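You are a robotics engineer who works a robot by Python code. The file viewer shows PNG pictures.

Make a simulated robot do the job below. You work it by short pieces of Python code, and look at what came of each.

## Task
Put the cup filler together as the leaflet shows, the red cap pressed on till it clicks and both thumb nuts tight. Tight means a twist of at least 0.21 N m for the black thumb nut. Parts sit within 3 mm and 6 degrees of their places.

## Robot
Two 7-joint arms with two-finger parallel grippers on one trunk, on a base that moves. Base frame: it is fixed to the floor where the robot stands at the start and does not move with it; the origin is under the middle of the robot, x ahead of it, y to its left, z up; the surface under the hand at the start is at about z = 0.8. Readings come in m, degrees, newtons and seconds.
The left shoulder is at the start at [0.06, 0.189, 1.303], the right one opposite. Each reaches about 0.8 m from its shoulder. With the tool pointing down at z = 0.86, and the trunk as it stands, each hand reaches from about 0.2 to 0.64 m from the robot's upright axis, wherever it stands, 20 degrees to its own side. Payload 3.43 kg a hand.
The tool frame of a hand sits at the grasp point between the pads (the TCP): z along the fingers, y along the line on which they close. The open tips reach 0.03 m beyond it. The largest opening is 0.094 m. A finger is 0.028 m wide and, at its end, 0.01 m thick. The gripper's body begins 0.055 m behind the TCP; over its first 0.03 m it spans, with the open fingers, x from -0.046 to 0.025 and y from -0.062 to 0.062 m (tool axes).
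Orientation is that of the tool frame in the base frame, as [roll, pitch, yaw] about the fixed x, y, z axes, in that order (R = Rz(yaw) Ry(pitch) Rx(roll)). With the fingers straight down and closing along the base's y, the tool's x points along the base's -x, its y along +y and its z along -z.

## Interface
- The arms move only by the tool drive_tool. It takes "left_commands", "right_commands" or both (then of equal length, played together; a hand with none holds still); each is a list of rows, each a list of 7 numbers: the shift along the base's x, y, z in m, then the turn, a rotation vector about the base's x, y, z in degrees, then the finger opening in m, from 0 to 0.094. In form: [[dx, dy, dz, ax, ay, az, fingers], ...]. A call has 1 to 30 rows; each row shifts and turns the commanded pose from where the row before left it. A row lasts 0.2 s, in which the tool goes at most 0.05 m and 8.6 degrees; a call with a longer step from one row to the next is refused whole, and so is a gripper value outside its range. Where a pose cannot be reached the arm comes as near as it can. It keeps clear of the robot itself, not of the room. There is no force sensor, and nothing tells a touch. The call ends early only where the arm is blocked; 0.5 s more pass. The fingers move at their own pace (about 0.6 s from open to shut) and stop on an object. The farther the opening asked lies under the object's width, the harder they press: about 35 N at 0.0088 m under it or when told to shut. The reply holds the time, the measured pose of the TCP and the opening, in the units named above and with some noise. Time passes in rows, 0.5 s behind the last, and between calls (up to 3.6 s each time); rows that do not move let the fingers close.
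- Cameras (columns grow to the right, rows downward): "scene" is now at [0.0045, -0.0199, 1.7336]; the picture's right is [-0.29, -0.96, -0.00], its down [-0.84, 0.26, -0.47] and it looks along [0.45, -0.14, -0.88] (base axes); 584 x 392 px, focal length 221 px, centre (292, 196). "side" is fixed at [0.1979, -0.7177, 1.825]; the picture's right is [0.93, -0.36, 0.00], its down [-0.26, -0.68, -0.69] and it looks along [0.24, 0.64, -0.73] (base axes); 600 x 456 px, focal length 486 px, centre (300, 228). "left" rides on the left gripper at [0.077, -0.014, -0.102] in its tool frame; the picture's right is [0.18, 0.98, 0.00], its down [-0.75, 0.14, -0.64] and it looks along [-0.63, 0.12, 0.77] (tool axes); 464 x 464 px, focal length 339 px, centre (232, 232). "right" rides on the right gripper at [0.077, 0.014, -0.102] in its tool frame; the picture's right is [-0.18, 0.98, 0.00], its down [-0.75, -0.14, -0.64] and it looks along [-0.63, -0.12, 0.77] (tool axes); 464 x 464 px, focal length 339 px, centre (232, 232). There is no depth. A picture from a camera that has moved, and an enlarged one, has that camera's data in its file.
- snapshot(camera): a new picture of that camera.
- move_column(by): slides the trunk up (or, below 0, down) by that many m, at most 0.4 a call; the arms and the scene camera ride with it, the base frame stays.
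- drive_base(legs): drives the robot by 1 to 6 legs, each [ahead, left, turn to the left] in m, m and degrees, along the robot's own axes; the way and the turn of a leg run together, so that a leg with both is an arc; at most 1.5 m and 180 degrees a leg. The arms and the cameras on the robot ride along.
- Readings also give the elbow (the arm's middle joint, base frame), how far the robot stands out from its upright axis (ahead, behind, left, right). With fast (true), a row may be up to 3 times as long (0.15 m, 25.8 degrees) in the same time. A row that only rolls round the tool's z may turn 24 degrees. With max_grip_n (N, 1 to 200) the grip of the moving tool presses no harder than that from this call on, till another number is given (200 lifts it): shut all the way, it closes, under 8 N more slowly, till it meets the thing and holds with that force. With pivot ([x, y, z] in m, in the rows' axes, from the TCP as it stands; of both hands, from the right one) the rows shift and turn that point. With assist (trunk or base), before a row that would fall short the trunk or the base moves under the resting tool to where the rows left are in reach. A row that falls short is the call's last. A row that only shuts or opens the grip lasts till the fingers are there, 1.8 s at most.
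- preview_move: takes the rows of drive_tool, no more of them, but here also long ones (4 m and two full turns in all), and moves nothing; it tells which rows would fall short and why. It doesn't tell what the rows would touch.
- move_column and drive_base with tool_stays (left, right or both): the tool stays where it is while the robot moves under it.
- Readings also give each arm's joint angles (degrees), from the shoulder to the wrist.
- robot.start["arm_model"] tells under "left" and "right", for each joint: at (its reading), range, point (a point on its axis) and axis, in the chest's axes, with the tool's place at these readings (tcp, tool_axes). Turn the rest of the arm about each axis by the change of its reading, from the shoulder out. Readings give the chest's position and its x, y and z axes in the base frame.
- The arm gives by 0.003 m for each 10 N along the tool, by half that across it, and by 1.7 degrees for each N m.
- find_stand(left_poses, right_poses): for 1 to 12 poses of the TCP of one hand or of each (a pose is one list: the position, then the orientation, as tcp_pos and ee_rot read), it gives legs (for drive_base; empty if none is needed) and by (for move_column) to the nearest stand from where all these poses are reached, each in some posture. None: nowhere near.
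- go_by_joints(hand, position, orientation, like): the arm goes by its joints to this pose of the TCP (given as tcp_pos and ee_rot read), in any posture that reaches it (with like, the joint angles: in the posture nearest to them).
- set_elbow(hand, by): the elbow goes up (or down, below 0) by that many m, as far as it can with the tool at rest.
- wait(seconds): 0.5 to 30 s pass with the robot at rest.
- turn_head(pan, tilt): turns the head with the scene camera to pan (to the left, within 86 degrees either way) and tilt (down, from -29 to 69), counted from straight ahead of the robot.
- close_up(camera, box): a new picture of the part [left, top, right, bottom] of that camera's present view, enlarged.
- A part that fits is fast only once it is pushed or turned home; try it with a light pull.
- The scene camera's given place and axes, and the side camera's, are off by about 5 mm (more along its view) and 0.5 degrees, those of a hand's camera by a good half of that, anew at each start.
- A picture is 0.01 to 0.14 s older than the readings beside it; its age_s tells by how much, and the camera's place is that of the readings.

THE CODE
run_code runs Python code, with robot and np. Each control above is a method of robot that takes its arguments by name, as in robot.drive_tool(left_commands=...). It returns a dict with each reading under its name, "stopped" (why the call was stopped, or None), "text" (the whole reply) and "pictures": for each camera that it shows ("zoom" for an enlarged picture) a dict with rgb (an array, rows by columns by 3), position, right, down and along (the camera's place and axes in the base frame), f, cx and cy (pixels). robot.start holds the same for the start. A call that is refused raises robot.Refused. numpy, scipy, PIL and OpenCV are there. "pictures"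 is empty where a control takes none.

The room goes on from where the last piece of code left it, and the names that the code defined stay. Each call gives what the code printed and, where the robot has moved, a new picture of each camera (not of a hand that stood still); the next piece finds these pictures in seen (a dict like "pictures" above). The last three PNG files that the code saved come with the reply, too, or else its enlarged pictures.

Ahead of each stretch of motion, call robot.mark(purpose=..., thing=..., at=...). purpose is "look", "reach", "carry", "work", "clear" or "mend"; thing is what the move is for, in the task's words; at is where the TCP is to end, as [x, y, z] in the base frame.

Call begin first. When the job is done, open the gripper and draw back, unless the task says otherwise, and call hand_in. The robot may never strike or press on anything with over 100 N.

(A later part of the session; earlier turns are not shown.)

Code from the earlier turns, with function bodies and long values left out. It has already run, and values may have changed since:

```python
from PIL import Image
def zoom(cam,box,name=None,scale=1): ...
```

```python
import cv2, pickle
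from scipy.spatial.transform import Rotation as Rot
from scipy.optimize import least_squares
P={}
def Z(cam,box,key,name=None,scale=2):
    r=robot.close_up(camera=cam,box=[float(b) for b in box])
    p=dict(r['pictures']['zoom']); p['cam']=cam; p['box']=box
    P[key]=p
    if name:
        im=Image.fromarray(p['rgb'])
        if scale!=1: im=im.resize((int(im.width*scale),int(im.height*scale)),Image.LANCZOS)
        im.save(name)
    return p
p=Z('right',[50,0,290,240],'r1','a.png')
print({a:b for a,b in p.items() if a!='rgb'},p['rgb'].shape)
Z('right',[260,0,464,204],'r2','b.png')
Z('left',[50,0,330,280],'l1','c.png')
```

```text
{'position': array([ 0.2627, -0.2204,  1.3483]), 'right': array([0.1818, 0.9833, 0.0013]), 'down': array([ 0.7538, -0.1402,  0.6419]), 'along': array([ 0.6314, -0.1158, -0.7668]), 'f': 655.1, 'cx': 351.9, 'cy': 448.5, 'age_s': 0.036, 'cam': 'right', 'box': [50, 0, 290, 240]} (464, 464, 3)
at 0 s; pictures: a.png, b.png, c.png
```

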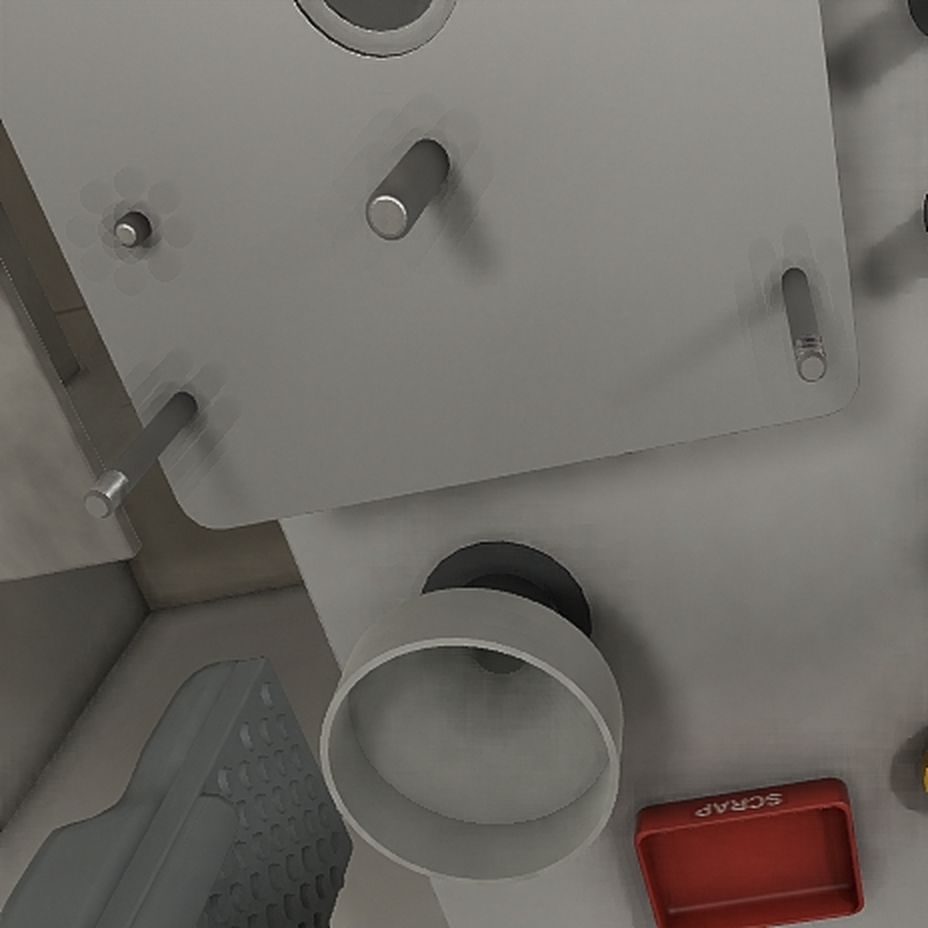

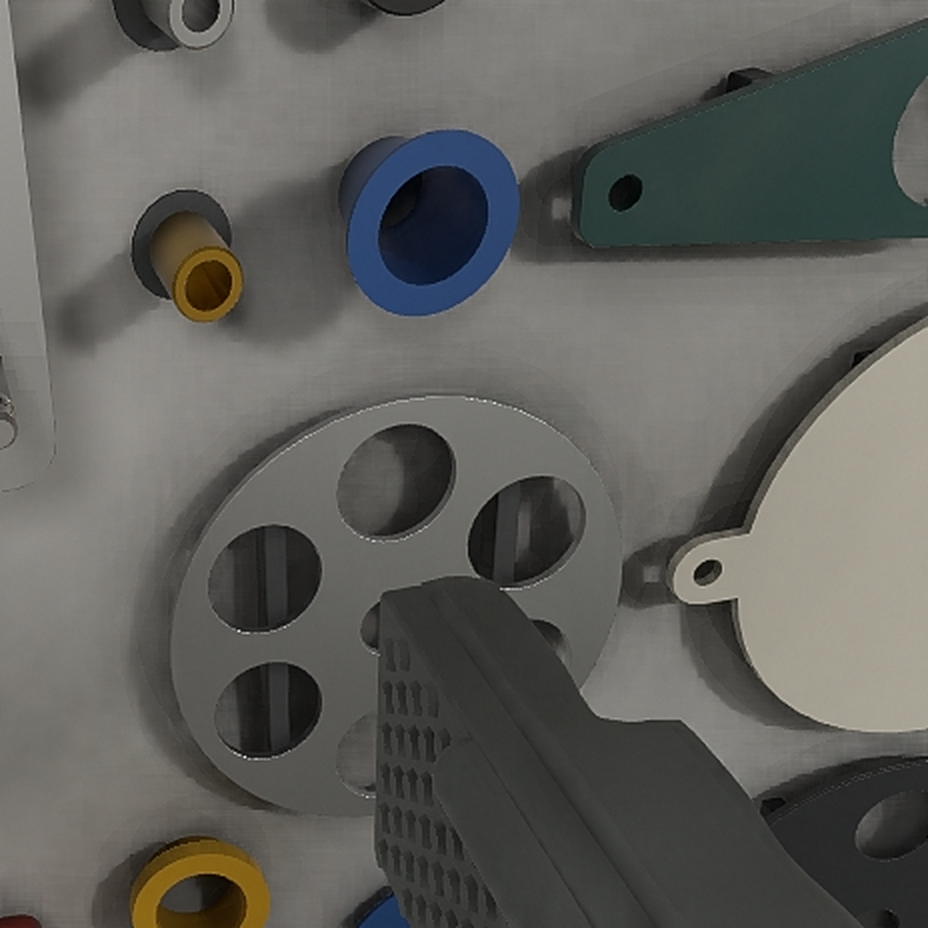

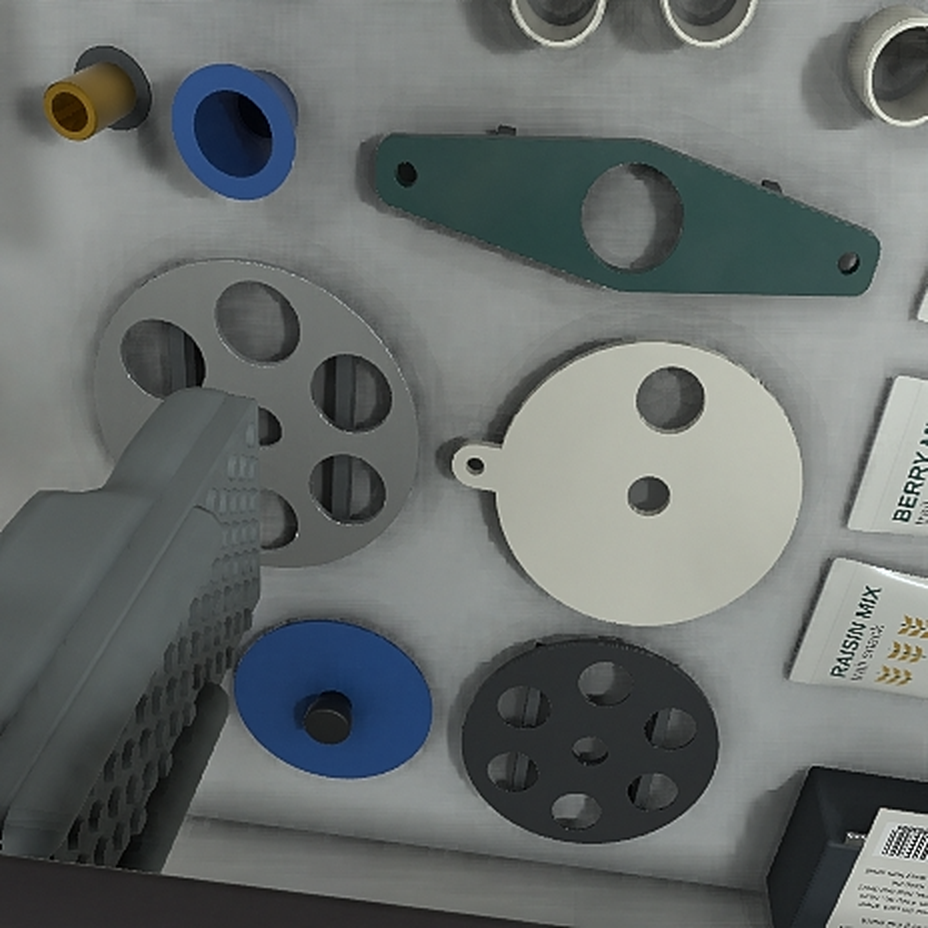

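```python
def ray(p,u,v):
    d=p['right']*(u-p['cx'])/p['f']+p['down']*(v-p['cy'])/p['f']+p['along']
    return np.array(p['position'],float),d/np.linalg.norm(d)
def proj(p,X):
    X=np.atleast_2d(X)-p['position']
    z=X@p['along']
    return np.stack([p['cx']+p['f']*(X@p['right'])/z,p['cy']+p['f']*(X@p['down'])/z],1)
def onz(p,u,v,z):
    o,d=ray(p,u,v); return o+d*(z-o[2])/d[2]
def tri(obs,s=2):
    A=np.zeros((3,3));b=np.zeros(3);rs=[]
    for k,u,v in obs:
        o,d=ray(P[k],u/s,v/s);M=np.eye(3)-np.outer(d,d);A+=M;b+=M@o;rs.append((o,M))
    X=np.linalg.solve(A,b)
    return X,[round(float(np.linalg.norm(M@(X-o)))*1000,1) for o,M in rs]
Z('side',[190,230,320,360],'s1');Z('side',[290,190,460,360],'s2');Z('side',[220,310,440,456],'s3')
Z('scene',[205,195,310,270],'h1');Z('scene',[200,140,320,220],'h2');Z('scene',[280,145,400,250],'h3')
np.set_printoptions(precision=4,suppress=True,linewidth=160)
F={
'shaft_top':[('s3',371,484),('h3',583,404),('r1',387,216)],
'shaft_bot':[('s3',375,571),('h3',561,459),('r1',428,161)],
'postL_top':[('s3',411,176),('h3',368,355),('r1',812,367)],
'postL_bot':[('s3',413,292),('h3',357,425),('r1',794,280)],
'postR_top':[('s3',634,683),('h3',725,260),('r1',97,503)],
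'postR_bot':[('s3',623,784),('h3',689,333),('r1',183,405)],
'pin_top':[('s3',470,801),('h3',715,410),('r1',127,232)],
'hole':[('s3',236,623),('h3',597,543)],
'blue':[('s1',786,548),('h1',801,197),('r2',433,223),('l1',234,132)],
'brass':[('h1',946,149),('r2',208,285),('l1',69,112)],
'white_c':[('s1',951,90),('h1',286,70),('l1',648,496)],
'white_ear':[('s1',1039,258),('h1',488,18),('l1',475,464),('r2',707,572)],
'white_hole':[('h1',305,174),('l1',670,400)],
'grey_c':[('s2',381,582),('h2',690,498)],
'black_c':[('s2',530,195),('l1',590,750)],
'bridge_c':[('s1',665,244),('h1',418,312),('l1',632,216)],
'bridge_R':[('s1',751,444),('h1',650,247),('l1',406,174),('r2',625,192)],
'bridge_L':[('s1',587,61),('h1',178,377),('l1',849,263)],
'knob':[('s2',678,398),('h2',529,225),('l1',327,722)],
'collar':[('s2',668,629),('h2',778,280)],
'hopper':[('s3',953,500),('h3',508,146),('r1',470,760)],
'spacerA':[('s1',659,754),('h1',996,292)],
'spacerB':[('s1',465,819),('h1',1046,441)],
'hub':[('s1',601,645),('h1',849,362)],
'nutA':[('s1',555,547),('h1',721,415)],
'nutB':[('s1',354,611),('h1',767,582)],
'cap':[('s1',402,753),('h1',921,531)],
'cup1':[('s1',494,364),('h1',557,443)],
'cup2':[('s1',424,257),('h1',424,509)],
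'cup3':[('s1',395,89),('h1',201,543)],
'cup4':[('s1',307,403),('h1',578,610)],
'cup5':[('s1',271,280),('h1',424,652)],
'cup6':[('s1',238,164),('h1',265,696)],
}
X0={}
for k,o in F.items():
    X0[k],e=tri(o);print(k,X0[k],e)
```

```text
shaft_top [ 0.3281 -0.3142  0.9687] [1.0, 2.7, 3.5]
shaft_bot [ 0.3281 -0.3145  0.901 ] [1.0, 2.4, 3.2]
postL_top [ 0.3813 -0.2115  0.983 ] [1.1, 2.1, 3.0]
postL_bot [ 0.3814 -0.2117  0.9001] [1.1, 1.7, 2.6]
postR_top [ 0.3806 -0.4155  0.9856] [0.3, 4.6, 4.7]
postR_bot [ 0.3815 -0.4167  0.9033] [0.8, 3.9, 4.5]
pin_top [ 0.3282 -0.4066  0.9115] [0.9, 4.3, 4.5]
hole [ 0.2748 -0.3129  0.8983] [0.1, 0.1]
blue [ 0.393  -0.0757  0.8371] [1.1, 1.2, 3.2, 3.7]
brass [ 0.3965 -0.1411  0.8393] [2.3, 3.8, 2.9]
white_c [0.5349 0.1296 0.8018] [0.3, 1.0, 1.0]
white_ear [0.5352 0.0365 0.8041] [0.9, 1.5, 2.7, 4.7]
white_hole [0.4769 0.1282 0.8114] [0.8, 0.8]
grey_c [ 0.5354 -0.0741  0.8014] [0.6, 0.6]
black_c [0.7136 0.1307 0.8021] [0.3, 0.3]
bridge_c [0.4014 0.0933 0.804 ] [1.4, 1.6, 2.9]
bridge_R [ 0.4026 -0.0087  0.8065] [0.8, 0.6, 3.2, 3.5]
bridge_L [0.4022 0.1966 0.8031] [0.9, 2.3, 3.1]
knob [ 0.7131 -0.0334  0.8139] [1.9, 1.3, 0.7]
collar [ 0.647  -0.1499  0.8063] [1.8, 1.8]
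hopper [ 0.5365 -0.3649  0.903 ] [0.3, 3.9, 4.1]
spacerA [ 0.3274 -0.1399  0.8399] [0.1, 0.1]
spacerB [ 0.2615 -0.14    0.8395] [0.0, 0.0]
hub [ 0.3255 -0.0756  0.8122] [0.0, 0.0]
nutA [ 0.3246 -0.0189  0.7943] [0.3, 0.3]
nutB [ 0.2505 -0.0195  0.7946] [0.7, 0.7]
cap [ 0.2511 -0.0849  0.8003] [0.5, 0.5]
cup1 [0.3233 0.0477 0.8214] [0.3, 0.3]
cup2 [0.3121 0.1045 0.8226] [0.1, 0.1]
cup3 [0.3242 0.1919 0.8217] [0.3, 0.3]
cup4 [0.2548 0.0543 0.8219] [0.2, 0.2]
cup5 [0.2561 0.1151 0.8217] [0.4, 0.4]
cup6 [0.2577 0.1773 0.82  ] [0.5, 0.5]
at 0 s; pictures: 024_zoom.png, 025_zoom.png, 026_zoom.png
```

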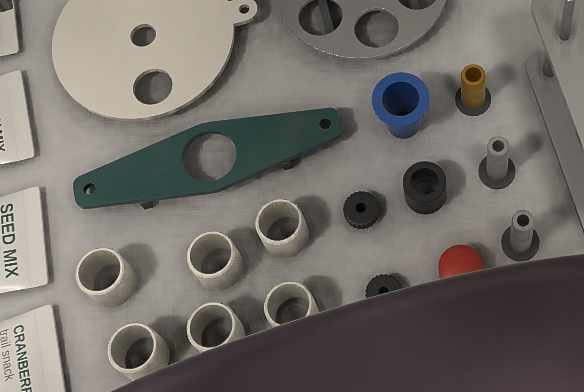

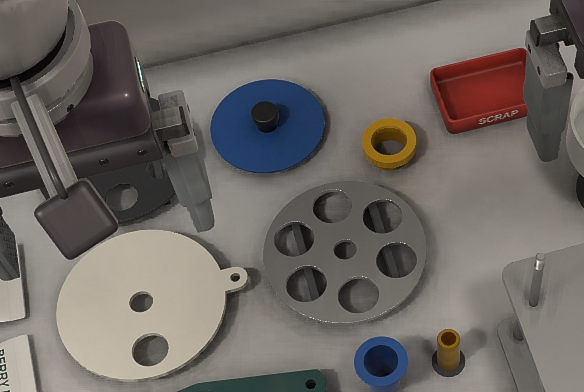

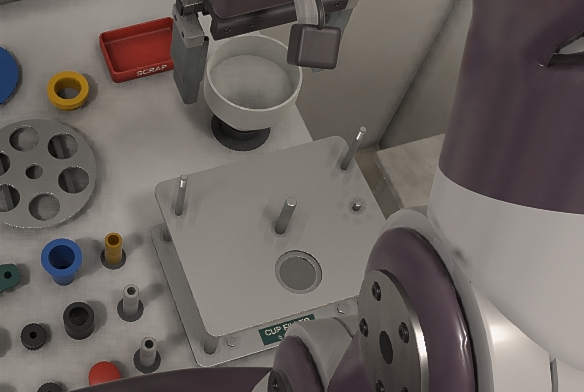

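```python
cams=['scene','side','left','right']
def adj(p,c):
    R=Rot.from_rotvec(c[3:]).as_matrix()
    q=dict(p); q['position']=p['position']+c[:3]
    for k in('right','down','along'): q[k]=R@p[k]
    return q
names=list(F)
sig={'scene':(0.004,0.4),'side':(0.004,0.4),'left':(0.002,0.25),'right':(0.002,0.25)}
def res(x):
    C={c:x[6*i:6*i+6] for i,c in enumerate(cams)}
    Xs=x[24:].reshape(-1,3); r=[]
    Q={k:adj(P[k],C[P[k]['cam']]) for k in ['s1','s2','s3','h1','h2','h3','r1','r2','l1']}
    for n,X in zip(names,Xs):
        for k,u,v in F[n]:
            r+=list((proj(Q[k],X)[0]-np.array([u,v])/2)/0.6)
    for c in cams:
        r+=list(C[c][:3]/sig[c][0])+list(C[c][3:]/np.radians(sig[c][1]))
    # verticals
    I={n:i for i,n in enumerate(names)}
    for a in('shaft','postL','postR'):
        r+=list((Xs[I[a+'_top']]-Xs[I[a+'_bot']])[:2]/0.0004)
    for grp in (['shaft_bot','postL_bot','postR_bot','hole'],['cup%d'%i for i in range(1,7)],['white_c','white_ear','white_hole'],['bridge_c','bridge_L','bridge_R'],['postL_top','postR_top']):
        z=np.array([Xs[I[g]][2] for g in grp]); r+=list((z-z.mean())/0.0003)
    return np.array(r)
x0=np.r_[np.zeros(24),np.concatenate([X0[n] for n in names])]
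s=least_squares(res,x0,loss='soft_l1')
CC={c:s.x[6*i:6*i+6] for i,c in enumerate(cams)}
for c in cams: print(c,CC[c][:3]*1000,np.degrees(CC[c][3:]))
X1={n:X for n,X in zip(names,s.x[24:].reshape(-1,3))}
for n in names: print(n,X1[n])
print(np.sqrt(np.mean(s.fun**2)))
Q={k:adj(P[k],CC[P[k]['cam']]) for k in P}
def rad(k,n,u,v,z=None):
    X=X1[n]; Y=onz(Q[k],u/2,v/2,X[2] if z is None else z); return round(np.linalg.norm((Y-X)[:2])*2000,1)
print('white',rad('l1','white_c',802,490),'c',rad('l1','white_c',670,496),'hole',rad('l1','white_hole',705,400),'earhole',rad('l1','white_ear',484,464),'ear',rad('l1','white_ear',452,464))
print('grey',rad('s2','grey_c',553,590),rad('s2','grey_c',405,582),'black',rad('s2','black_c',682,205),rad('s2','black_c',551,195))
print('blue',rad('s1','blue',856,548),rad('s1','blue',831,548),'cup',rad('s1','cup1',546,364+10),'hopper',rad('s3','hopper',1116,510))
```

```text
scene [ 0.0324 -0.8855  9.2357] [-0.0614  0.0066  0.0934]
side [ 2.2362  0.0984 -1.99  ] [ 0.4498  0.1955 -0.0456]
left [ 0.9953 -0.2492 -0.5149] [-0.1488 -0.3331 -0.0416]
right [-1.9256  0.4498  0.0265] [0.2299 0.0593 0.01  ]
shaft_top [ 0.3256 -0.3121  0.9807]
shaft_bot [ 0.3255 -0.3121  0.9144]
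postL_top [ 0.3778 -0.2109  0.9953]
postL_bot [ 0.3777 -0.211   0.9144]
postR_top [ 0.378  -0.4125  0.9952]
postR_bot [ 0.3782 -0.4129  0.9145]
pin_top [ 0.3258 -0.4031  0.924 ]
hole [ 0.2729 -0.3123  0.9143]
blue [ 0.3908 -0.0755  0.8494]
brass [ 0.3955 -0.1405  0.8486]
white_c [0.5306 0.1265 0.8183]
white_ear [0.5305 0.0348 0.8182]
white_hole [0.4781 0.1265 0.8183]
grey_c [ 0.5307 -0.075   0.8175]
black_c [0.706  0.1267 0.8188]
bridge_c [0.3995 0.091  0.8201]
bridge_R [ 0.4002 -0.0096  0.8202]
bridge_L [0.4    0.1922 0.8202]
knob [ 0.7074 -0.0339  0.8284]
collar [ 0.641  -0.1501  0.8226]
hopper [ 0.5315 -0.3621  0.9137]
spacerA [ 0.325  -0.1404  0.8557]
spacerB [ 0.2598 -0.1405  0.8555]
hub [ 0.323  -0.0765  0.8285]
nutA [ 0.3221 -0.0203  0.8109]
nutB [ 0.2487 -0.0209  0.8114]
cap [ 0.2494 -0.0858  0.8172]
cup1 [0.321  0.0458 0.8375]
cup2 [0.3101 0.1026 0.8375]
cup3 [0.3219 0.1891 0.8375]
cup4 [0.2532 0.0526 0.8375]
cup5 [0.2544 0.1129 0.8375]
cup6 [0.2558 0.174  0.8374]
0.47477038208605543
white 161.0 c 22.9 hole 34.3 earhole 9.8 ear 23.3
grey 160.6 22.4 black 161.2 22.3
blue 48.5 31.4 cup 39.6 hopper 118.0
at 0 s; pictures: none, as the robot has not moved
```

```python
Z('side',[240,205,340,305],'sf','a.png')
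Z('right',[0,140,200,340],'rfL','b.png')
Z('right',[290,100,464,274],'rfR','c.png')
for i in range(3):
    r=robot.snapshot(camera='right'); print(r.keys(), r['pictures']['right']['position'], r['text'])
```

```text
dict_keys(['stopped', 'text', 'taken', 'pictures']) [ 0.2627 -0.2204  1.3483] taken
dict_keys(['stopped', 'text', 'taken', 'pictures']) [ 0.2627 -0.2204  1.3483] taken
dict_keys(['stopped', 'text', 'taken', 'pictures']) [ 0.2627 -0.2204  1.3483] taken
at 0 s; pictures: a.png, b.png, c.png
```

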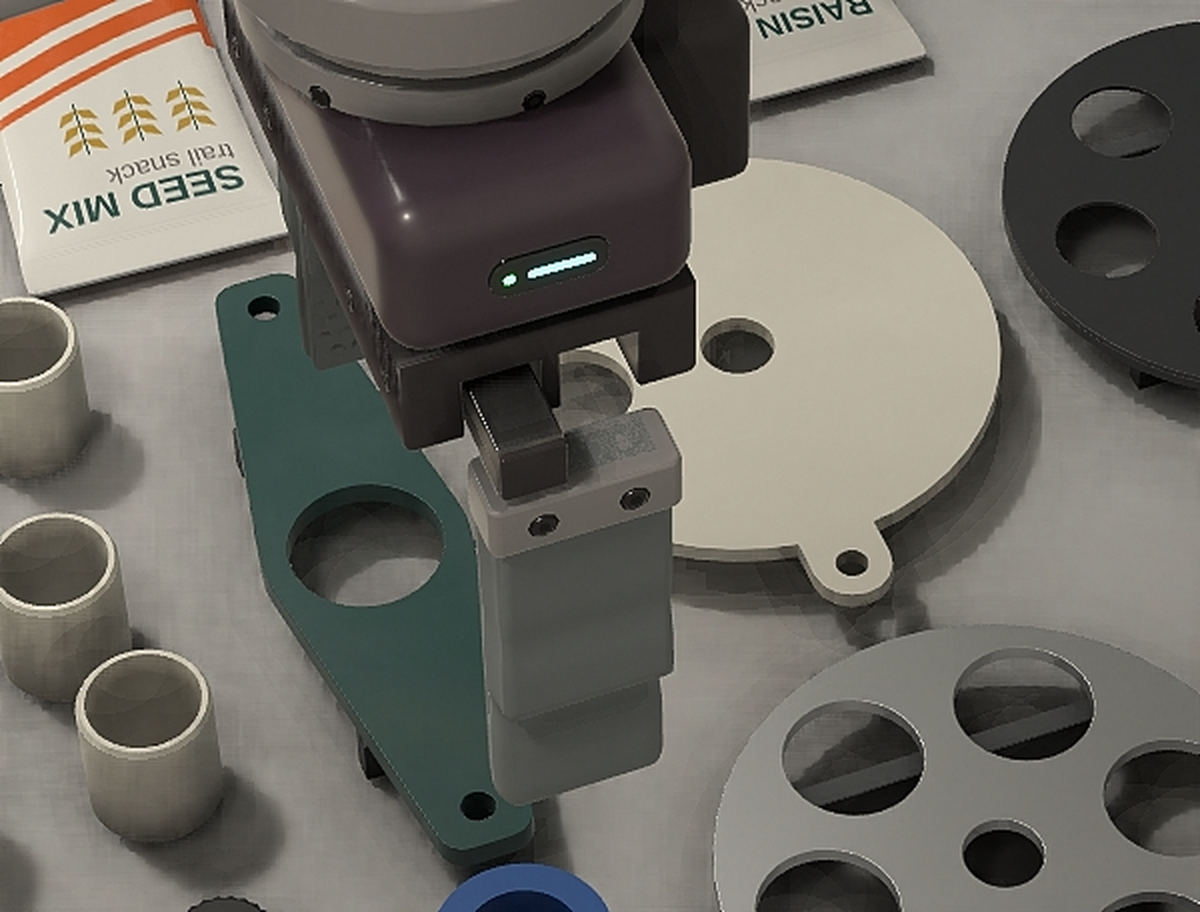

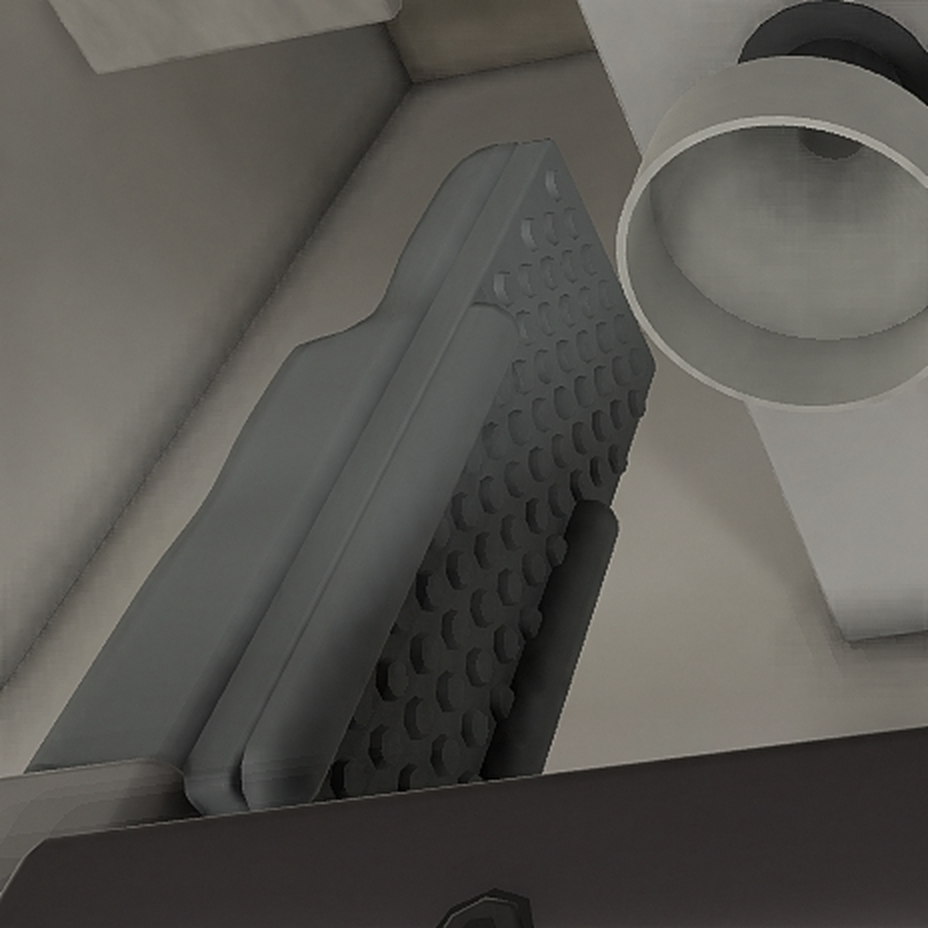

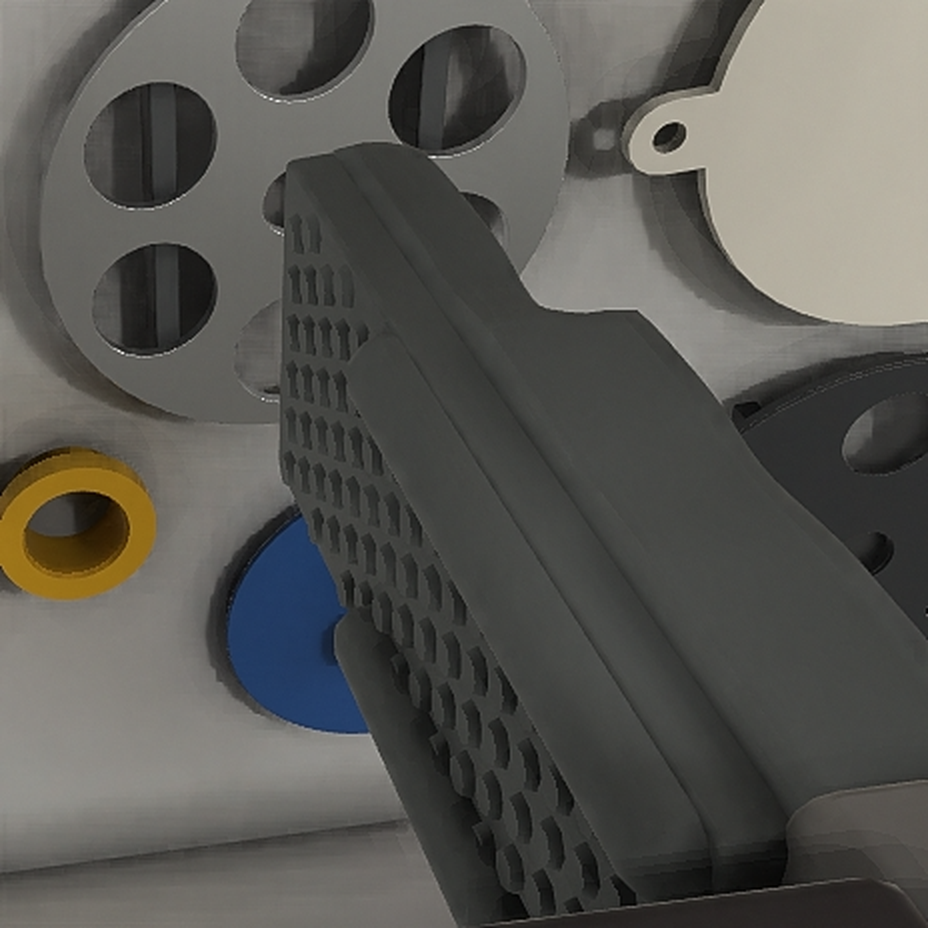

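```python
def Rm(e): return Rot.from_euler('xyz',e,degrees=True).as_matrix()
st=robot.start
def totool(p,pos,R):
    q=dict(p); q['position']=R.T@(p['position']-pos)
    for k in('right','down','along'): q[k]=R.T@p[k]
    return q
Rr=Rm(st['right_ee_rot']);pr=np.array(st['right_tcp_pos'])
qL=totool(P['rfL'],pr,Rr);qR=totool(P['rfR'],pr,Rr)
print(qL['position'],qL['right'],qL['down'],qL['along'])
def ony(p,u,v,y):
    o,d=ray(p,u/2,v/2); return (o+d*(y-o[1])/d[1])*1000
for n,(u,v) in dict(tipnear=(552,139),tipfar=(655,368),ridge_near=(473,303),ridge_far=(590,500),padnear_back=(243,770)).items(): print('L',n,ony(qL,u,v,-0.047))
for n,(u,v) in dict(tipnear=(288,163),tipfar=(282,478),ridge_near=(385,335),ridge_far=(352,612),padnear_back=(715,860)).items(): print('R',n,ony(qR,u,v,0.047))
def onx(p,u,v,x):
    o,d=ray(p,u/2,v/2); return (o+d*(x-o[0])/d[0])*1000
for n,(u,v) in dict(tip=(552,139),tipback=(480,148),n1=(445,180),n2=(378,310),sh=(297,347),sh2=(205,510),ridge=(515,320),ridge2=(312,800),pad2=(243,770)).items(): print('Lx',n,onx(qL,u,v,0.014))
for n,(u,v) in dict(tip=(288,163),tipback=(400,143),n1=(445,170),n2=(540,305),sh=(637,311),sh2=(770,470),ridge=(350,365),ridge2=(635,890)).items(): print('Rx',n,onx(qR,u,v,0.014))
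Z('side',[325,190,405,266],'sblack','a.png')
Z('side',[350,340,450,440],'shop','b.png')
Z('side',[205,295,305,371],'ssmall','c.png')
```

```text
[ 0.0786  0.0153 -0.0997] [-0.1818  0.9833  0.0018] [-0.7527 -0.138  -0.6437] [-0.6327 -0.1185  0.7653]
L tipnear [ 14.2834 -47.      30.9262]
L tipfar [-13.3858 -47.      30.7995]
L ridge_near [ 13.8217 -47.       5.0978]
L ridge_far [-10.2813 -47.       7.049 ]
L padnear_back [ 13.3541 -47.     -41.6445]
R tipnear [18.8754 47.     22.696 ]
R tipfar [-7.2572 47.     21.7505]
R ridge_near [18.1473 47.     -0.917 ]
R ridge_far [-5.64   47.      2.0574]
R padnear_back [ 19.2165  47.     -47.0244]
Lx tip [ 14.     -47.2749  31.5021]
Lx tipback [ 14.     -54.7356  32.1615]
Lx n1 [ 14.     -56.5582  26.8732]
Lx n2 [ 14.     -55.5995   6.0303]
Lx sh [ 14.     -61.3264   2.3292]
Lx sh2 [ 14.     -60.4022 -17.2464]
Lx ridge [ 14.     -42.1681   1.3167]
Lx ridge2 [ 14.     -40.8559 -45.0858]
Lx pad2 [ 14.     -46.3825 -42.2195]
Rx tip [14.     49.5849 32.6924]
Rx tipback [14.     57.9453 32.8591]
Rx n1 [14.     59.5415 27.2876]
Rx n2 [14.     59.1162  6.5393]
Rx sh [14.     64.1529  3.998 ]
Rx sh2 [ 14.      64.1596 -14.49  ]
Rx ridge [14.     46.159   2.9244]
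Rx ridge2 [ 14.      45.9171 -43.5741]
at 0 s; pictures: a.png, b.png, c.png
```

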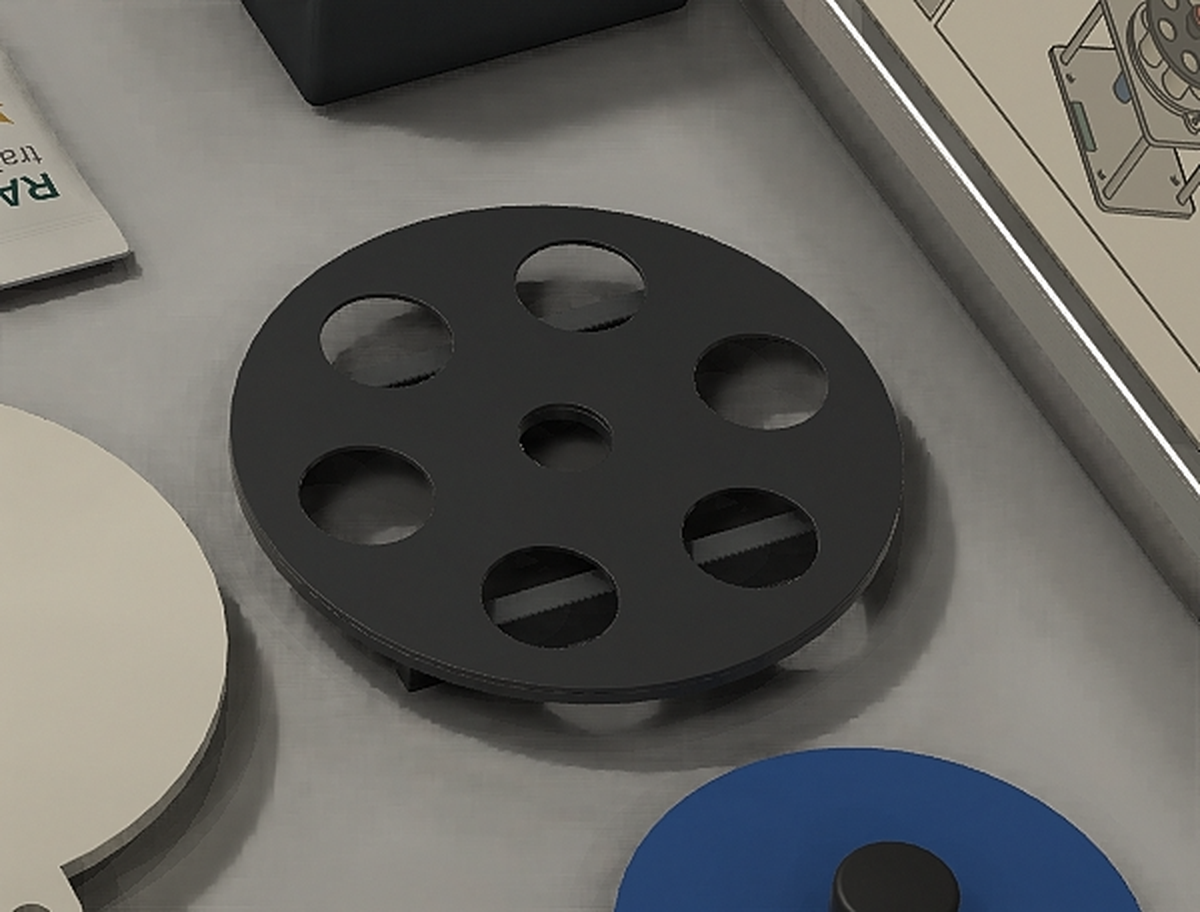

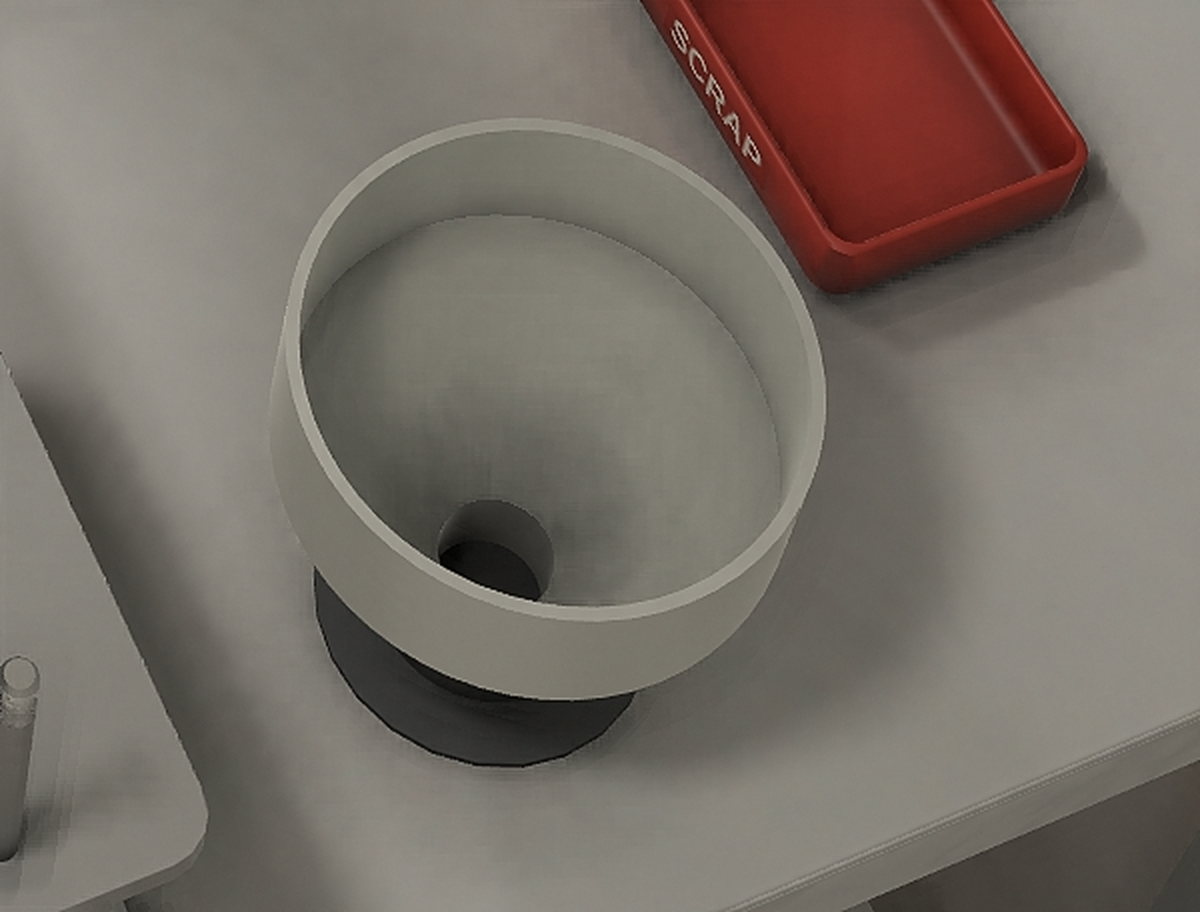

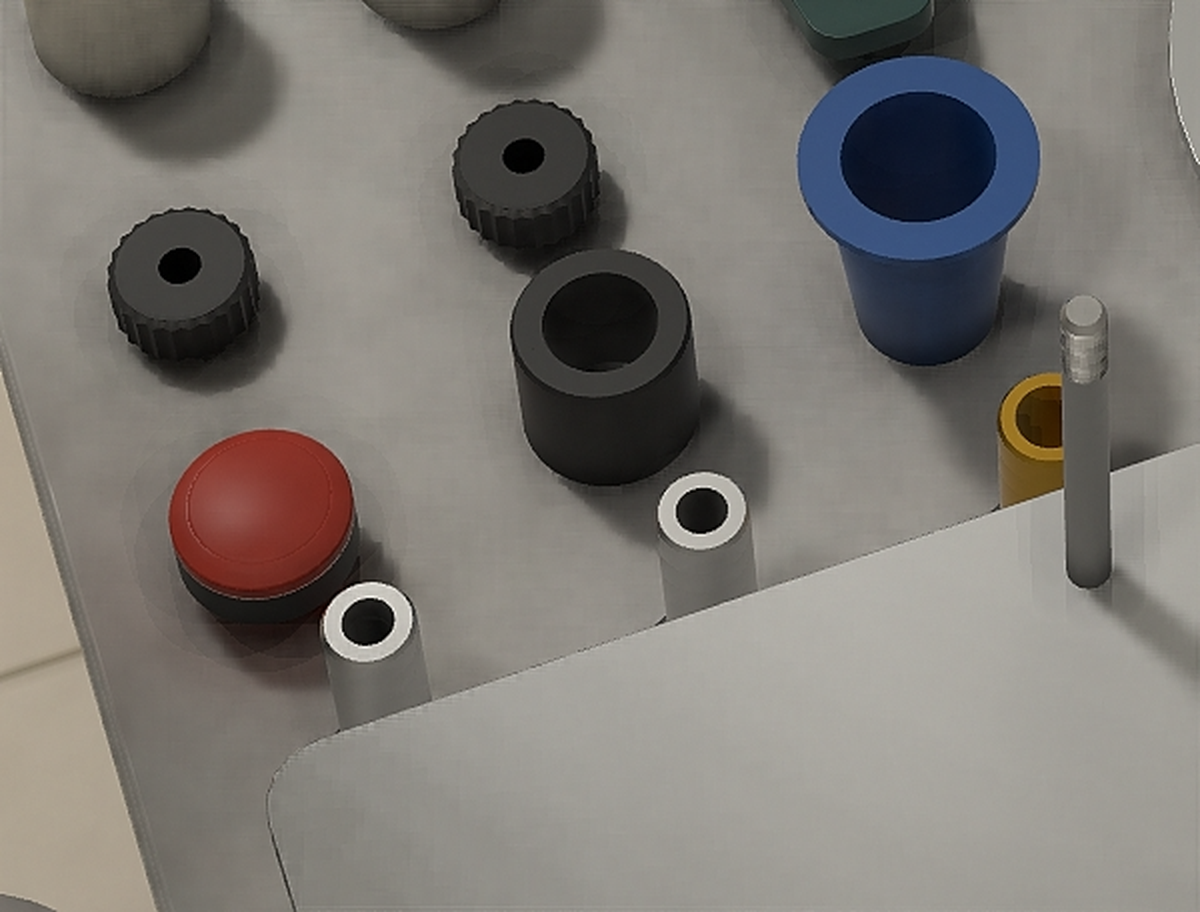

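```python
from scipy.ndimage import map_coordinates, gaussian_filter
SZ={'scene':(584,392),'side':(600,456),'left':(464,464),'right':(464,464)}
def full(cam):
    p=dict(robot.snapshot(camera=cam)['pictures'][cam]); p['cam']=cam; return p
def zoom_at(cam,X,rad,corr=None,base=None,maxz=6):
    b=base or full(cam)
    q=corr(b) if corr else b
    W,H=SZ[cam]; u,v=proj(q,X)[0]
    dist=(np.array(X)-q['position'])@q['along']
    hh=max(rad*q['f']/dist,H/2/maxz); hh=min(hh,H/2); hw=hh*W/H
    u=np.clip(u,hw,W-hw);v=np.clip(v,hh,H-hh)
    p=dict(robot.close_up(camera=cam,box=[float(u-hw),float(v-hh),float(u+hw),float(v+hh)])['pictures']['zoom']); p['cam']=cam
    return p
def basis(n):
    n=np.array(n,float);n/=np.linalg.norm(n)
    a=np.array([1.,0,0])-n*n[0];a/=np.linalg.norm(a);return a,np.cross(n,a)
def circ(X,r,th,n=(0,0,1)):
    a,b=basis(n);return np.array(X)+r*(np.cos(th)[:,None]*a+np.sin(th)[:,None]*b)
def edges(p,X,r,w=4,arcs=None,N=90,n=(0,0,1),pol=0,minmag=2.0):
    if '_g' not in p: p['_g']=[gaussian_filter(p['rgb'][...,c].astype(float),0.7) for c in range(3)]
    th=np.linspace(0,2*np.pi,N,endpoint=False)
    if arcs: 
        d=np.degrees(th); th=th[np.any([((d-a)%360)<=((b-a)%360) for a,b in arcs],0)]
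    uv=proj(p,circ(X,r,th,n)); t=proj(p,circ(X,r,th+1e-3,n))-uv; t/=np.linalg.norm(t,axis=1)[:,None]
    nn=np.stack([t[:,1],-t[:,0]],1); c=proj(p,X)[0]; nn*=np.sign(((uv-c)*nn).sum(1))[:,None]
    s=np.arange(-w-1,w+1.01,0.25); out=[]; H,W=p['rgb'].shape[:2]
    for a,b,tt in zip(uv,nn,t):
        if not(w+2<a[0]<W-w-2 and w+2<a[1]<H-w-2): continue
        pr=0
        for k in(-1,0,1):
            pts=a+s[:,None]*b+k*tt
            pr=pr+np.stack([map_coordinates(g,[pts[:,1]-.5,pts[:,0]-.5],order=1) for g in p['_g']],1)/3
        g=(pr[4:]-pr[:-4]); ss=s[2:-2]
        m=np.linalg.norm(g,axis=1)/np.sqrt(3)
        if pol: m=np.maximum(pol*g.mean(1),0)
        i=np.argmax(m)
        if i<2 or i>len(m)-3 or m[i]<minmag: continue
        ww=m[i-2:i+3]-m[i-2:i+3].min(); so=(ww*ss[i-2:i+3]).sum()/max(ww.sum(),1e-9)
        out.append(a+so*b)
    return np.array(out).reshape(-1,2)
def cres(p,E,X,r,n=(0,0,1)):
    # pixel distance of edge points to projected circle
    if len(E)==0: return np.zeros(0)
    n=np.array(n,float)/np.linalg.norm(n)
    d=p['right']*((E[:,0]-p['cx'])/p['f'])[:,None]+p['down']*((E[:,1]-p['cy'])/p['f'])[:,None]+p['along']
    t=((np.array(X)-p['position'])@n)/(d@n); Y=p['position']+d*t[:,None]-X
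    a,b=basis(n); th=np.arctan2(Y@b,Y@a)
    uv=proj(p,circ(X,r,th,n)); tg=proj(p,circ(X,r,th+1e-3,n))-uv; tg/=np.linalg.norm(tg,axis=1)[:,None]
    return (E-uv)[:,0]*tg[:,1]-(E-uv)[:,1]*tg[:,0]
def fitc(ps,X,r,free='xyr',ws=(6,3,2),arcs=None,pol=0,n=(0,0,1),minmag=2.0):
    X=np.array(X,float); v=np.r_[X,r]; idx=['xyzr'.index(c) for c in free]
    for w in ws:
        Es=[edges(p,v[:3],v[3],w,arcs,pol=pol,n=n,minmag=minmag) for p in ps]
        def f(x):
            u=v.copy();u[idx]=x/1000
            return np.concatenate([cres(p,E,u[:3],u[3],n) for p,E in zip(ps,Es)])
        if sum(len(E) for E in Es)<6: return v[:3],v[3],Es,(0,9)
        s=least_squares(f,v[idx]*1000,loss='cauchy',f_scale=0.5); v[idx]=s.x/1000
    return v[:3],v[3],Es,(int((abs(s.fun)<0.7).sum()),round(float(np.median(abs(s.fun))),2))
def draw(p,cs,name=None,scale=2,pts=None,lines=None,gain=1):
    im=cv2.resize(np.clip(p['rgb'].astype(float)*gain,0,255).astype(np.uint8),None,fx=scale,fy=scale,interpolation=cv2.INTER_CUBIC).copy()
    for c in cs:
        uv=proj(p,circ(c[0],c[1],np.linspace(0,2*np.pi,72,endpoint=False),c[2] if len(c)>2 else (0,0,1)))*scale
        for a in uv: cv2.circle(im,(int(round((a[0]-.5)*16)),int(round((a[1]-.5)*16))),14,(255,0,255),-1,cv2.LINE_AA,4)
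    if pts is not None:
        for a in proj(p,np.array(pts))*scale: cv2.drawMarker(im,(int(a[0]),int(a[1])),(0,255,0),cv2.MARKER_CROSS,9,1)
    for L in lines or []:
        cv2.polylines(im,[np.int32((proj(p,np.array(L))*scale-.5)*16)],False,(0,255,255),1,cv2.LINE_AA,4)
    if name: Image.fromarray(im).save(name)
    return im
fix=lambda p: adj(p,CC[p['cam']])
B={c:full(c) for c in cams}
C={ # name: centre, diameter, cameras
'white':(X1['white_c'],.161,'scene left'),'white_ci':(X1['white_c'],.0225,'scene left side'),'white_h':(X1['white_hole'],.033,'scene left'),'white_e':(X1['white_ear'],.0095,'scene left side right'),
'grey':(X1['grey_c'],.1606,'scene side right left'),'grey_ci':(X1['grey_c'],.0224,'scene side'),
'black':(X1['black_c'],.161,'side left'),'black_ci':(X1['black_c'],.0224,'side left'),
'blue':(X1['blue'],.0485,'scene side left right'),'blue_i':(X1['blue'],.0314,'scene side left right'),
'brass_i':(X1['brass'],.0145,'scene left right'),'brass':(X1['brass'],.020,'scene left right'),
'hub_i':(X1['hub'],.022,'scene side'),'hub':(X1['hub'],.034,'scene side'),
'spA_i':(X1['spacerA'],.0095,'scene side'),'spA':(X1['spacerA'],.017,'scene side'),'spB_i':(X1['spacerB'],.0095,'scene side'),
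'nutA_i':(X1['nutA'],.008,'scene side'),'nutA':(X1['nutA'],.028,'scene side'),'nutB_i':(X1['nutB'],.008,'side'),
'cap':(X1['cap'],.035,'side'),
'bridge':(X1['bridge_c'],.046,'scene side left'),'bridge_L':(X1['bridge_L'],.0095,'scene side left'),'bridge_R':(X1['bridge_R'],.0095,'scene side left right'),
'collar':(X1['collar'],.057,'scene side right'),'collar_i':(X1['collar'],.036,'scene side right'),
'hopper':(X1['hopper'],.118,'scene side right'),'hopper_i':(X1['hopper'],.112,'scene side right'),
'lid':(X1['knob']-[0,0,.022],.124,'scene side left'),'knob':(X1['knob'],.026,'scene side left'),
'hole':(X1['hole'],.050,'scene side'),
'shaft':(X1['shaft_top'],.010,'scene side right'),'postL':(X1['postL_top'],.006,'scene side right'),'postR':(X1['postR_top'],.006,'scene side right'),'pin':(X1['pin_top'],.005,'scene side right'),
}
for i in range(1,7): C['cup%d_i'%i]=(X1['cup%d'%i],.033,'scene side')
for i in range(6):
    a=np.radians(60*i)
    C['grey_h%d'%i]=(X1['grey_c']+.0525*np.array([np.cos(a),np.sin(a),0]),.040,'scene side')
    C['black_h%d'%i]=(X1['black_c']+.0525*np.array([np.cos(a),np.sin(a),0]),.032,'left side')
V={};M0={}
for n,(X,d,cs) in C.items():
    ps=[zoom_at(c,X,d*0.7,fix,B[c]) for c in cs.split()]; V[n]=ps
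    qs=[fix(p) for p in ps]
    Xf,r,Es,q=fitc(qs,X,d/2,'xyzr' if len(ps)>1 else 'xyr',ws=(4,2.5,2))
    M0[n]=(Xf,r,Es)
    print(n,Xf,round(r*2000,2),q,[len(E) for E in Es])
Image.fromarray(B['side']['rgb']).resize((1200,912),Image.LANCZOS).save('a.png')
```

```text
white [0.534  0.1277 0.8129] 162.37 (130, 0.2) [84, 85]
white_ci [0.5304 0.1262 0.8184] 22.56 (186, 0.13) [89, 33, 86]
white_h [0.4819 0.1278 0.811 ] 34.82 (152, 0.19) [90, 88]
white_e [0.5312 0.0352 0.8182] 9.7 (190, 0.65) [90, 90, 90, 90]
grey [ 0.5313 -0.0747  0.8166] 160.45 (216, 0.52) [83, 89, 67, 75]
grey_ci [ 0.5308 -0.0748  0.8168] 22.65 (154, 0.16) [74, 90]
black [0.7065 0.1269 0.8179] 160.55 (96, 0.22) [85, 49]
black_ci [0.7065 0.1267 0.8189] 21.43 (83, 0.51) [60, 68]
blue [ 0.3914 -0.0755  0.8496] 48.76 (240, 0.48) [90, 83, 90, 86]
blue_i [ 0.3914 -0.0756  0.85  ] 31.29 (296, 0.36) [90, 90, 90, 90]
brass_i [ 0.3958 -0.1404  0.8486] 14.01 (238, 0.16) [72, 90, 90]
brass [ 0.3959 -0.1405  0.8488] 19.78 (146, 0.44) [61, 83, 84]
hub_i [ 0.3228 -0.0764  0.8288] 23.17 (180, 0.1) [90, 90]
hub [ 0.3227 -0.0762  0.8287] 35.04 (117, 0.47) [89, 86]
spA_i [ 0.3251 -0.1406  0.8556] 9.82 (180, 0.11) [90, 90]
spA [ 0.325  -0.1407  0.8559] 16.59 (158, 0.17) [85, 90]
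spB_i [ 0.2597 -0.1407  0.8556] 9.8 (180, 0.11) [90, 90]
nutA_i [ 0.3221 -0.0204  0.8108] 8.55 (180, 0.09) [90, 90]
nutA [ 0.3221 -0.0203  0.8096] 29.48 (135, 0.21) [76, 82]
nutB_i [ 0.2485 -0.0213  0.8114] 8.61 (90, 0.08) [90]
cap [ 0.2491 -0.0859  0.8172] 35.84 (75, 0.19) [85]
bridge [0.4001 0.0913 0.8197] 46.08 (174, 0.3) [79, 88, 56]
bridge_L [0.4005 0.1926 0.8193] 9.93 (157, 0.52) [86, 84, 89]
bridge_R [ 0.4005 -0.0096  0.8201] 9.83 (251, 0.42) [90, 90, 82, 90]
collar [ 0.6417 -0.1501  0.8206] 56.21 (172, 0.21) [90, 90, 22]
collar_i [ 0.6411 -0.1499  0.8207] 36.47 (134, 0.47) [87, 83, 55]
hopper [ 0.5317 -0.3619  0.918 ] 116.58 (165, 0.16) [75, 89, 39]
hopper_i [ 0.5337 -0.3618  0.914 ] 114.1 (110, 0.44) [63, 62, 53]
lid [ 0.7064 -0.0351  0.8079] 122.84 (124, 0.47) [68, 67, 58]
knob [ 0.708  -0.0339  0.8296] 26.85 (137, 0.53) [85, 85, 33]
hole [ 0.2732 -0.312   0.9136] 51.05 (179, 0.15) [90, 90]
shaft [ 0.326  -0.3121  0.9811] 10.16 (171, 0.4) [88, 83, 78]
postL [ 0.3781 -0.2108  0.9958] 5.99 (177, 0.37) [90, 87, 80]
postR [ 0.3785 -0.4126  0.9965] 5.98 (182, 0.36) [72, 90, 90]
pin [ 0.3261 -0.4034  0.9253] 5.63 (148, 0.48) [90, 84, 84]
cup1_i [0.321  0.0454 0.8381] 32.69 (164, 0.13) [80, 84]
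cup2_i [0.3103 0.1031 0.8382] 32.7 (173, 0.16) [86, 87]
cup3_i [0.3221 0.1894 0.8386] 32.7 (168, 0.16) [88, 80]
cup4_i [0.253  0.0527 0.8379] 32.77 (150, 0.11) [70, 90]
cup5_i [0.2541 0.1132 0.8381] 32.73 (148, 0.22) [89, 68]
cup6_i [0.2558 0.174  0.8383] 32.73 (169, 0.24) [90, 90]
grey_h0 [ 0.5829 -0.075   0.8171] 40.01 (140, 0.21) [71, 90]
black_h0 [0.7591 0.1271 0.8175] 32.26 (96, 0.34) [38, 89]
grey_h1 [ 0.5569 -0.0295  0.8169] 39.86 (156, 0.15) [79, 90]
black_h1 [0.7339 0.1727 0.8178] 31.66 (78, 0.62) [89, 55]
grey_h2 [ 0.5045 -0.0296  0.8169] 39.94 (154, 0.15) [75, 90]
black_h2 [0.6817 0.1727 0.8177] 31.84 (80, 0.48) [90, 52]
grey_h3 [ 0.4785 -0.075   0.8168] 39.97 (149, 0.16) [72, 90]
black_h3 [0.6547 0.1271 0.8176] 32.46 (98, 0.34) [55, 85]
grey_h4 [ 0.5048 -0.1202  0.8167] 39.93 (180, 0.17) [90, 90]
black_h4 [0.6805 0.0817 0.8178] 32.19 (106, 0.33) [45, 90]
grey_h5 [ 0.557  -0.1202  0.8168] 39.93 (170, 0.19) [90, 90]
black_h5 [0.7339 0.0819 0.8183] 32.3 (92, 0.35) [90, 45]
at 0 s; pictures: a.png
```

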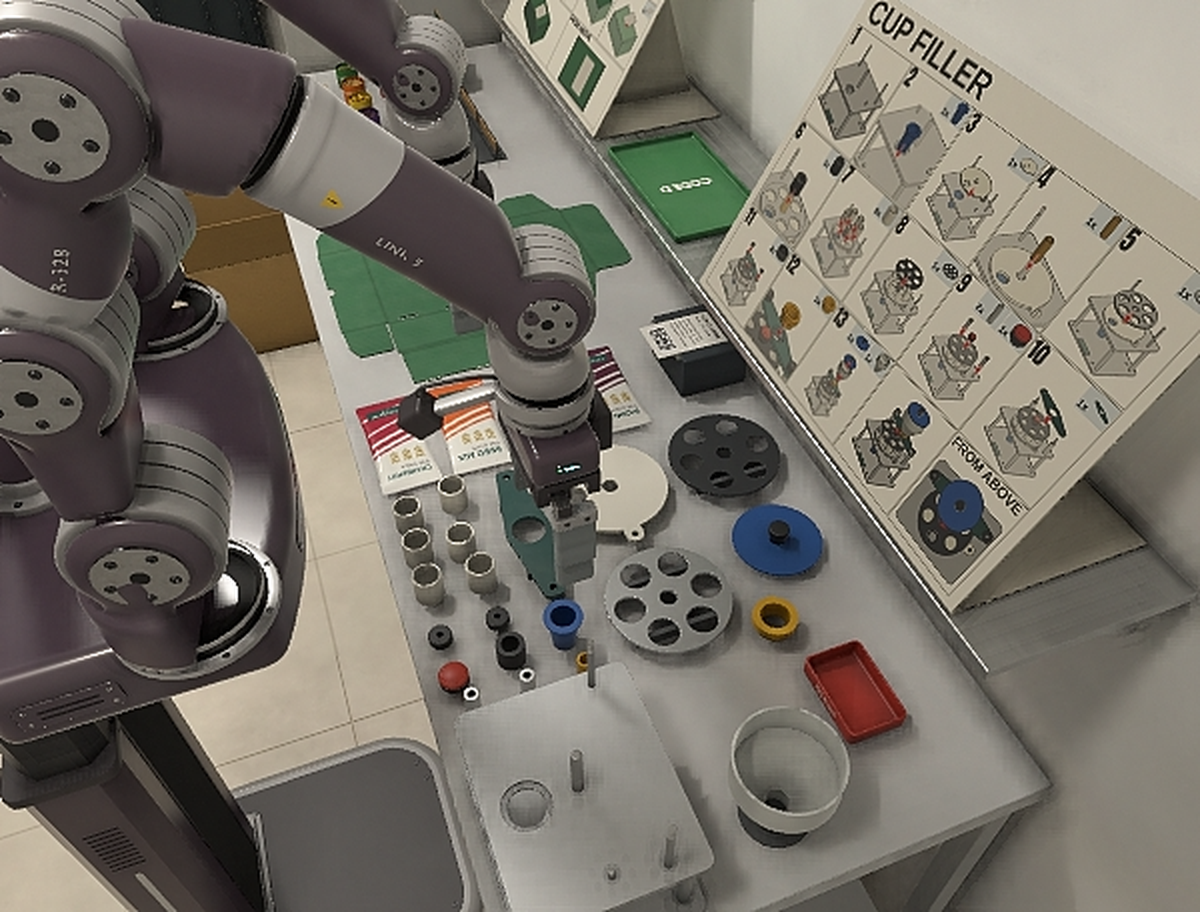

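```python
Z('side',[420,190,550,300],'sl');Z('scene',[260,70,344,126],'hl');Z('scene',[178,10,262,66],'hl2');Z('side',[400,10,520,110],'sl2')
for k in('sl','hl','hl2','sl2'): P[k]=fix(P[k])
print(tri([('sl',257,563),('hl',728,528)]),tri([('sl',550,212),('hl',695,115)]),tri([('sl2',567,200),('hl2',436,88)]))
S=fix(B['side']);H=fix(B['scene'])
for n,(u,v) in dict(front1=(345,425),front2=(440,700),corner=(1050,785),right=(760,900)).items(): print(n,onz(S,u/2,v/2,0.795))
for z in(0.2,0.25,0.3): print('base front',z,onz(S,440/2,800/2,z),onz(S,400/2,740/2,z))
for z in(1.1,1.15,1.2): print('chest',z,onz(S,305/2,520/2,z),onz(S,270/2,665/2,z))
print(onz(H,280,250,1.2),onz(H,280,250,1.15))
Z('side',[0,330,260,456],'t','a.png')
Z('side',[380,370,560,456],'t','b.png')
Z('side',[440,250,600,370],'t','c.png')
```

```text
(array([ 0.6295, -0.2893,  1.1694]), [0.4, 0.4]) (array([ 0.676 , -0.2891,  1.2572]), [0.2, 0.2]) (array([ 0.7682, -0.0122,  1.4343]), [0.1, 0.1])
front1 [0.208  0.4068 0.795 ]
front2 [ 0.2265 -0.0993  0.795 ]
corner [ 0.8296 -0.4437  0.795 ]
right [ 0.4743 -0.4385  0.795 ]
base front 0.2 [0.1935 0.0701 0.2   ] [0.1539 0.2057 0.2   ]
base front 0.25 [0.1937 0.0458 0.25  ] [0.1553 0.1773 0.25  ]
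base front 0.3 [0.1939 0.0215 0.3   ] [0.1567 0.1488 0.3   ]
chest 1.1 [ 0.1447 -0.0448  1.1   ] [ 0.0909 -0.1977  1.1   ]
chest 1.15 [ 0.1486 -0.0913  1.15  ] [ 0.0984 -0.2336  1.15  ]
chest 1.2 [ 0.1524 -0.1379  1.2   ] [ 0.106  -0.2696  1.2   ]
[ 0.1452 -0.033   1.2   ] [ 0.1581 -0.0341  1.15  ]
at 0 s; pictures: a.png, b.png, c.png
```

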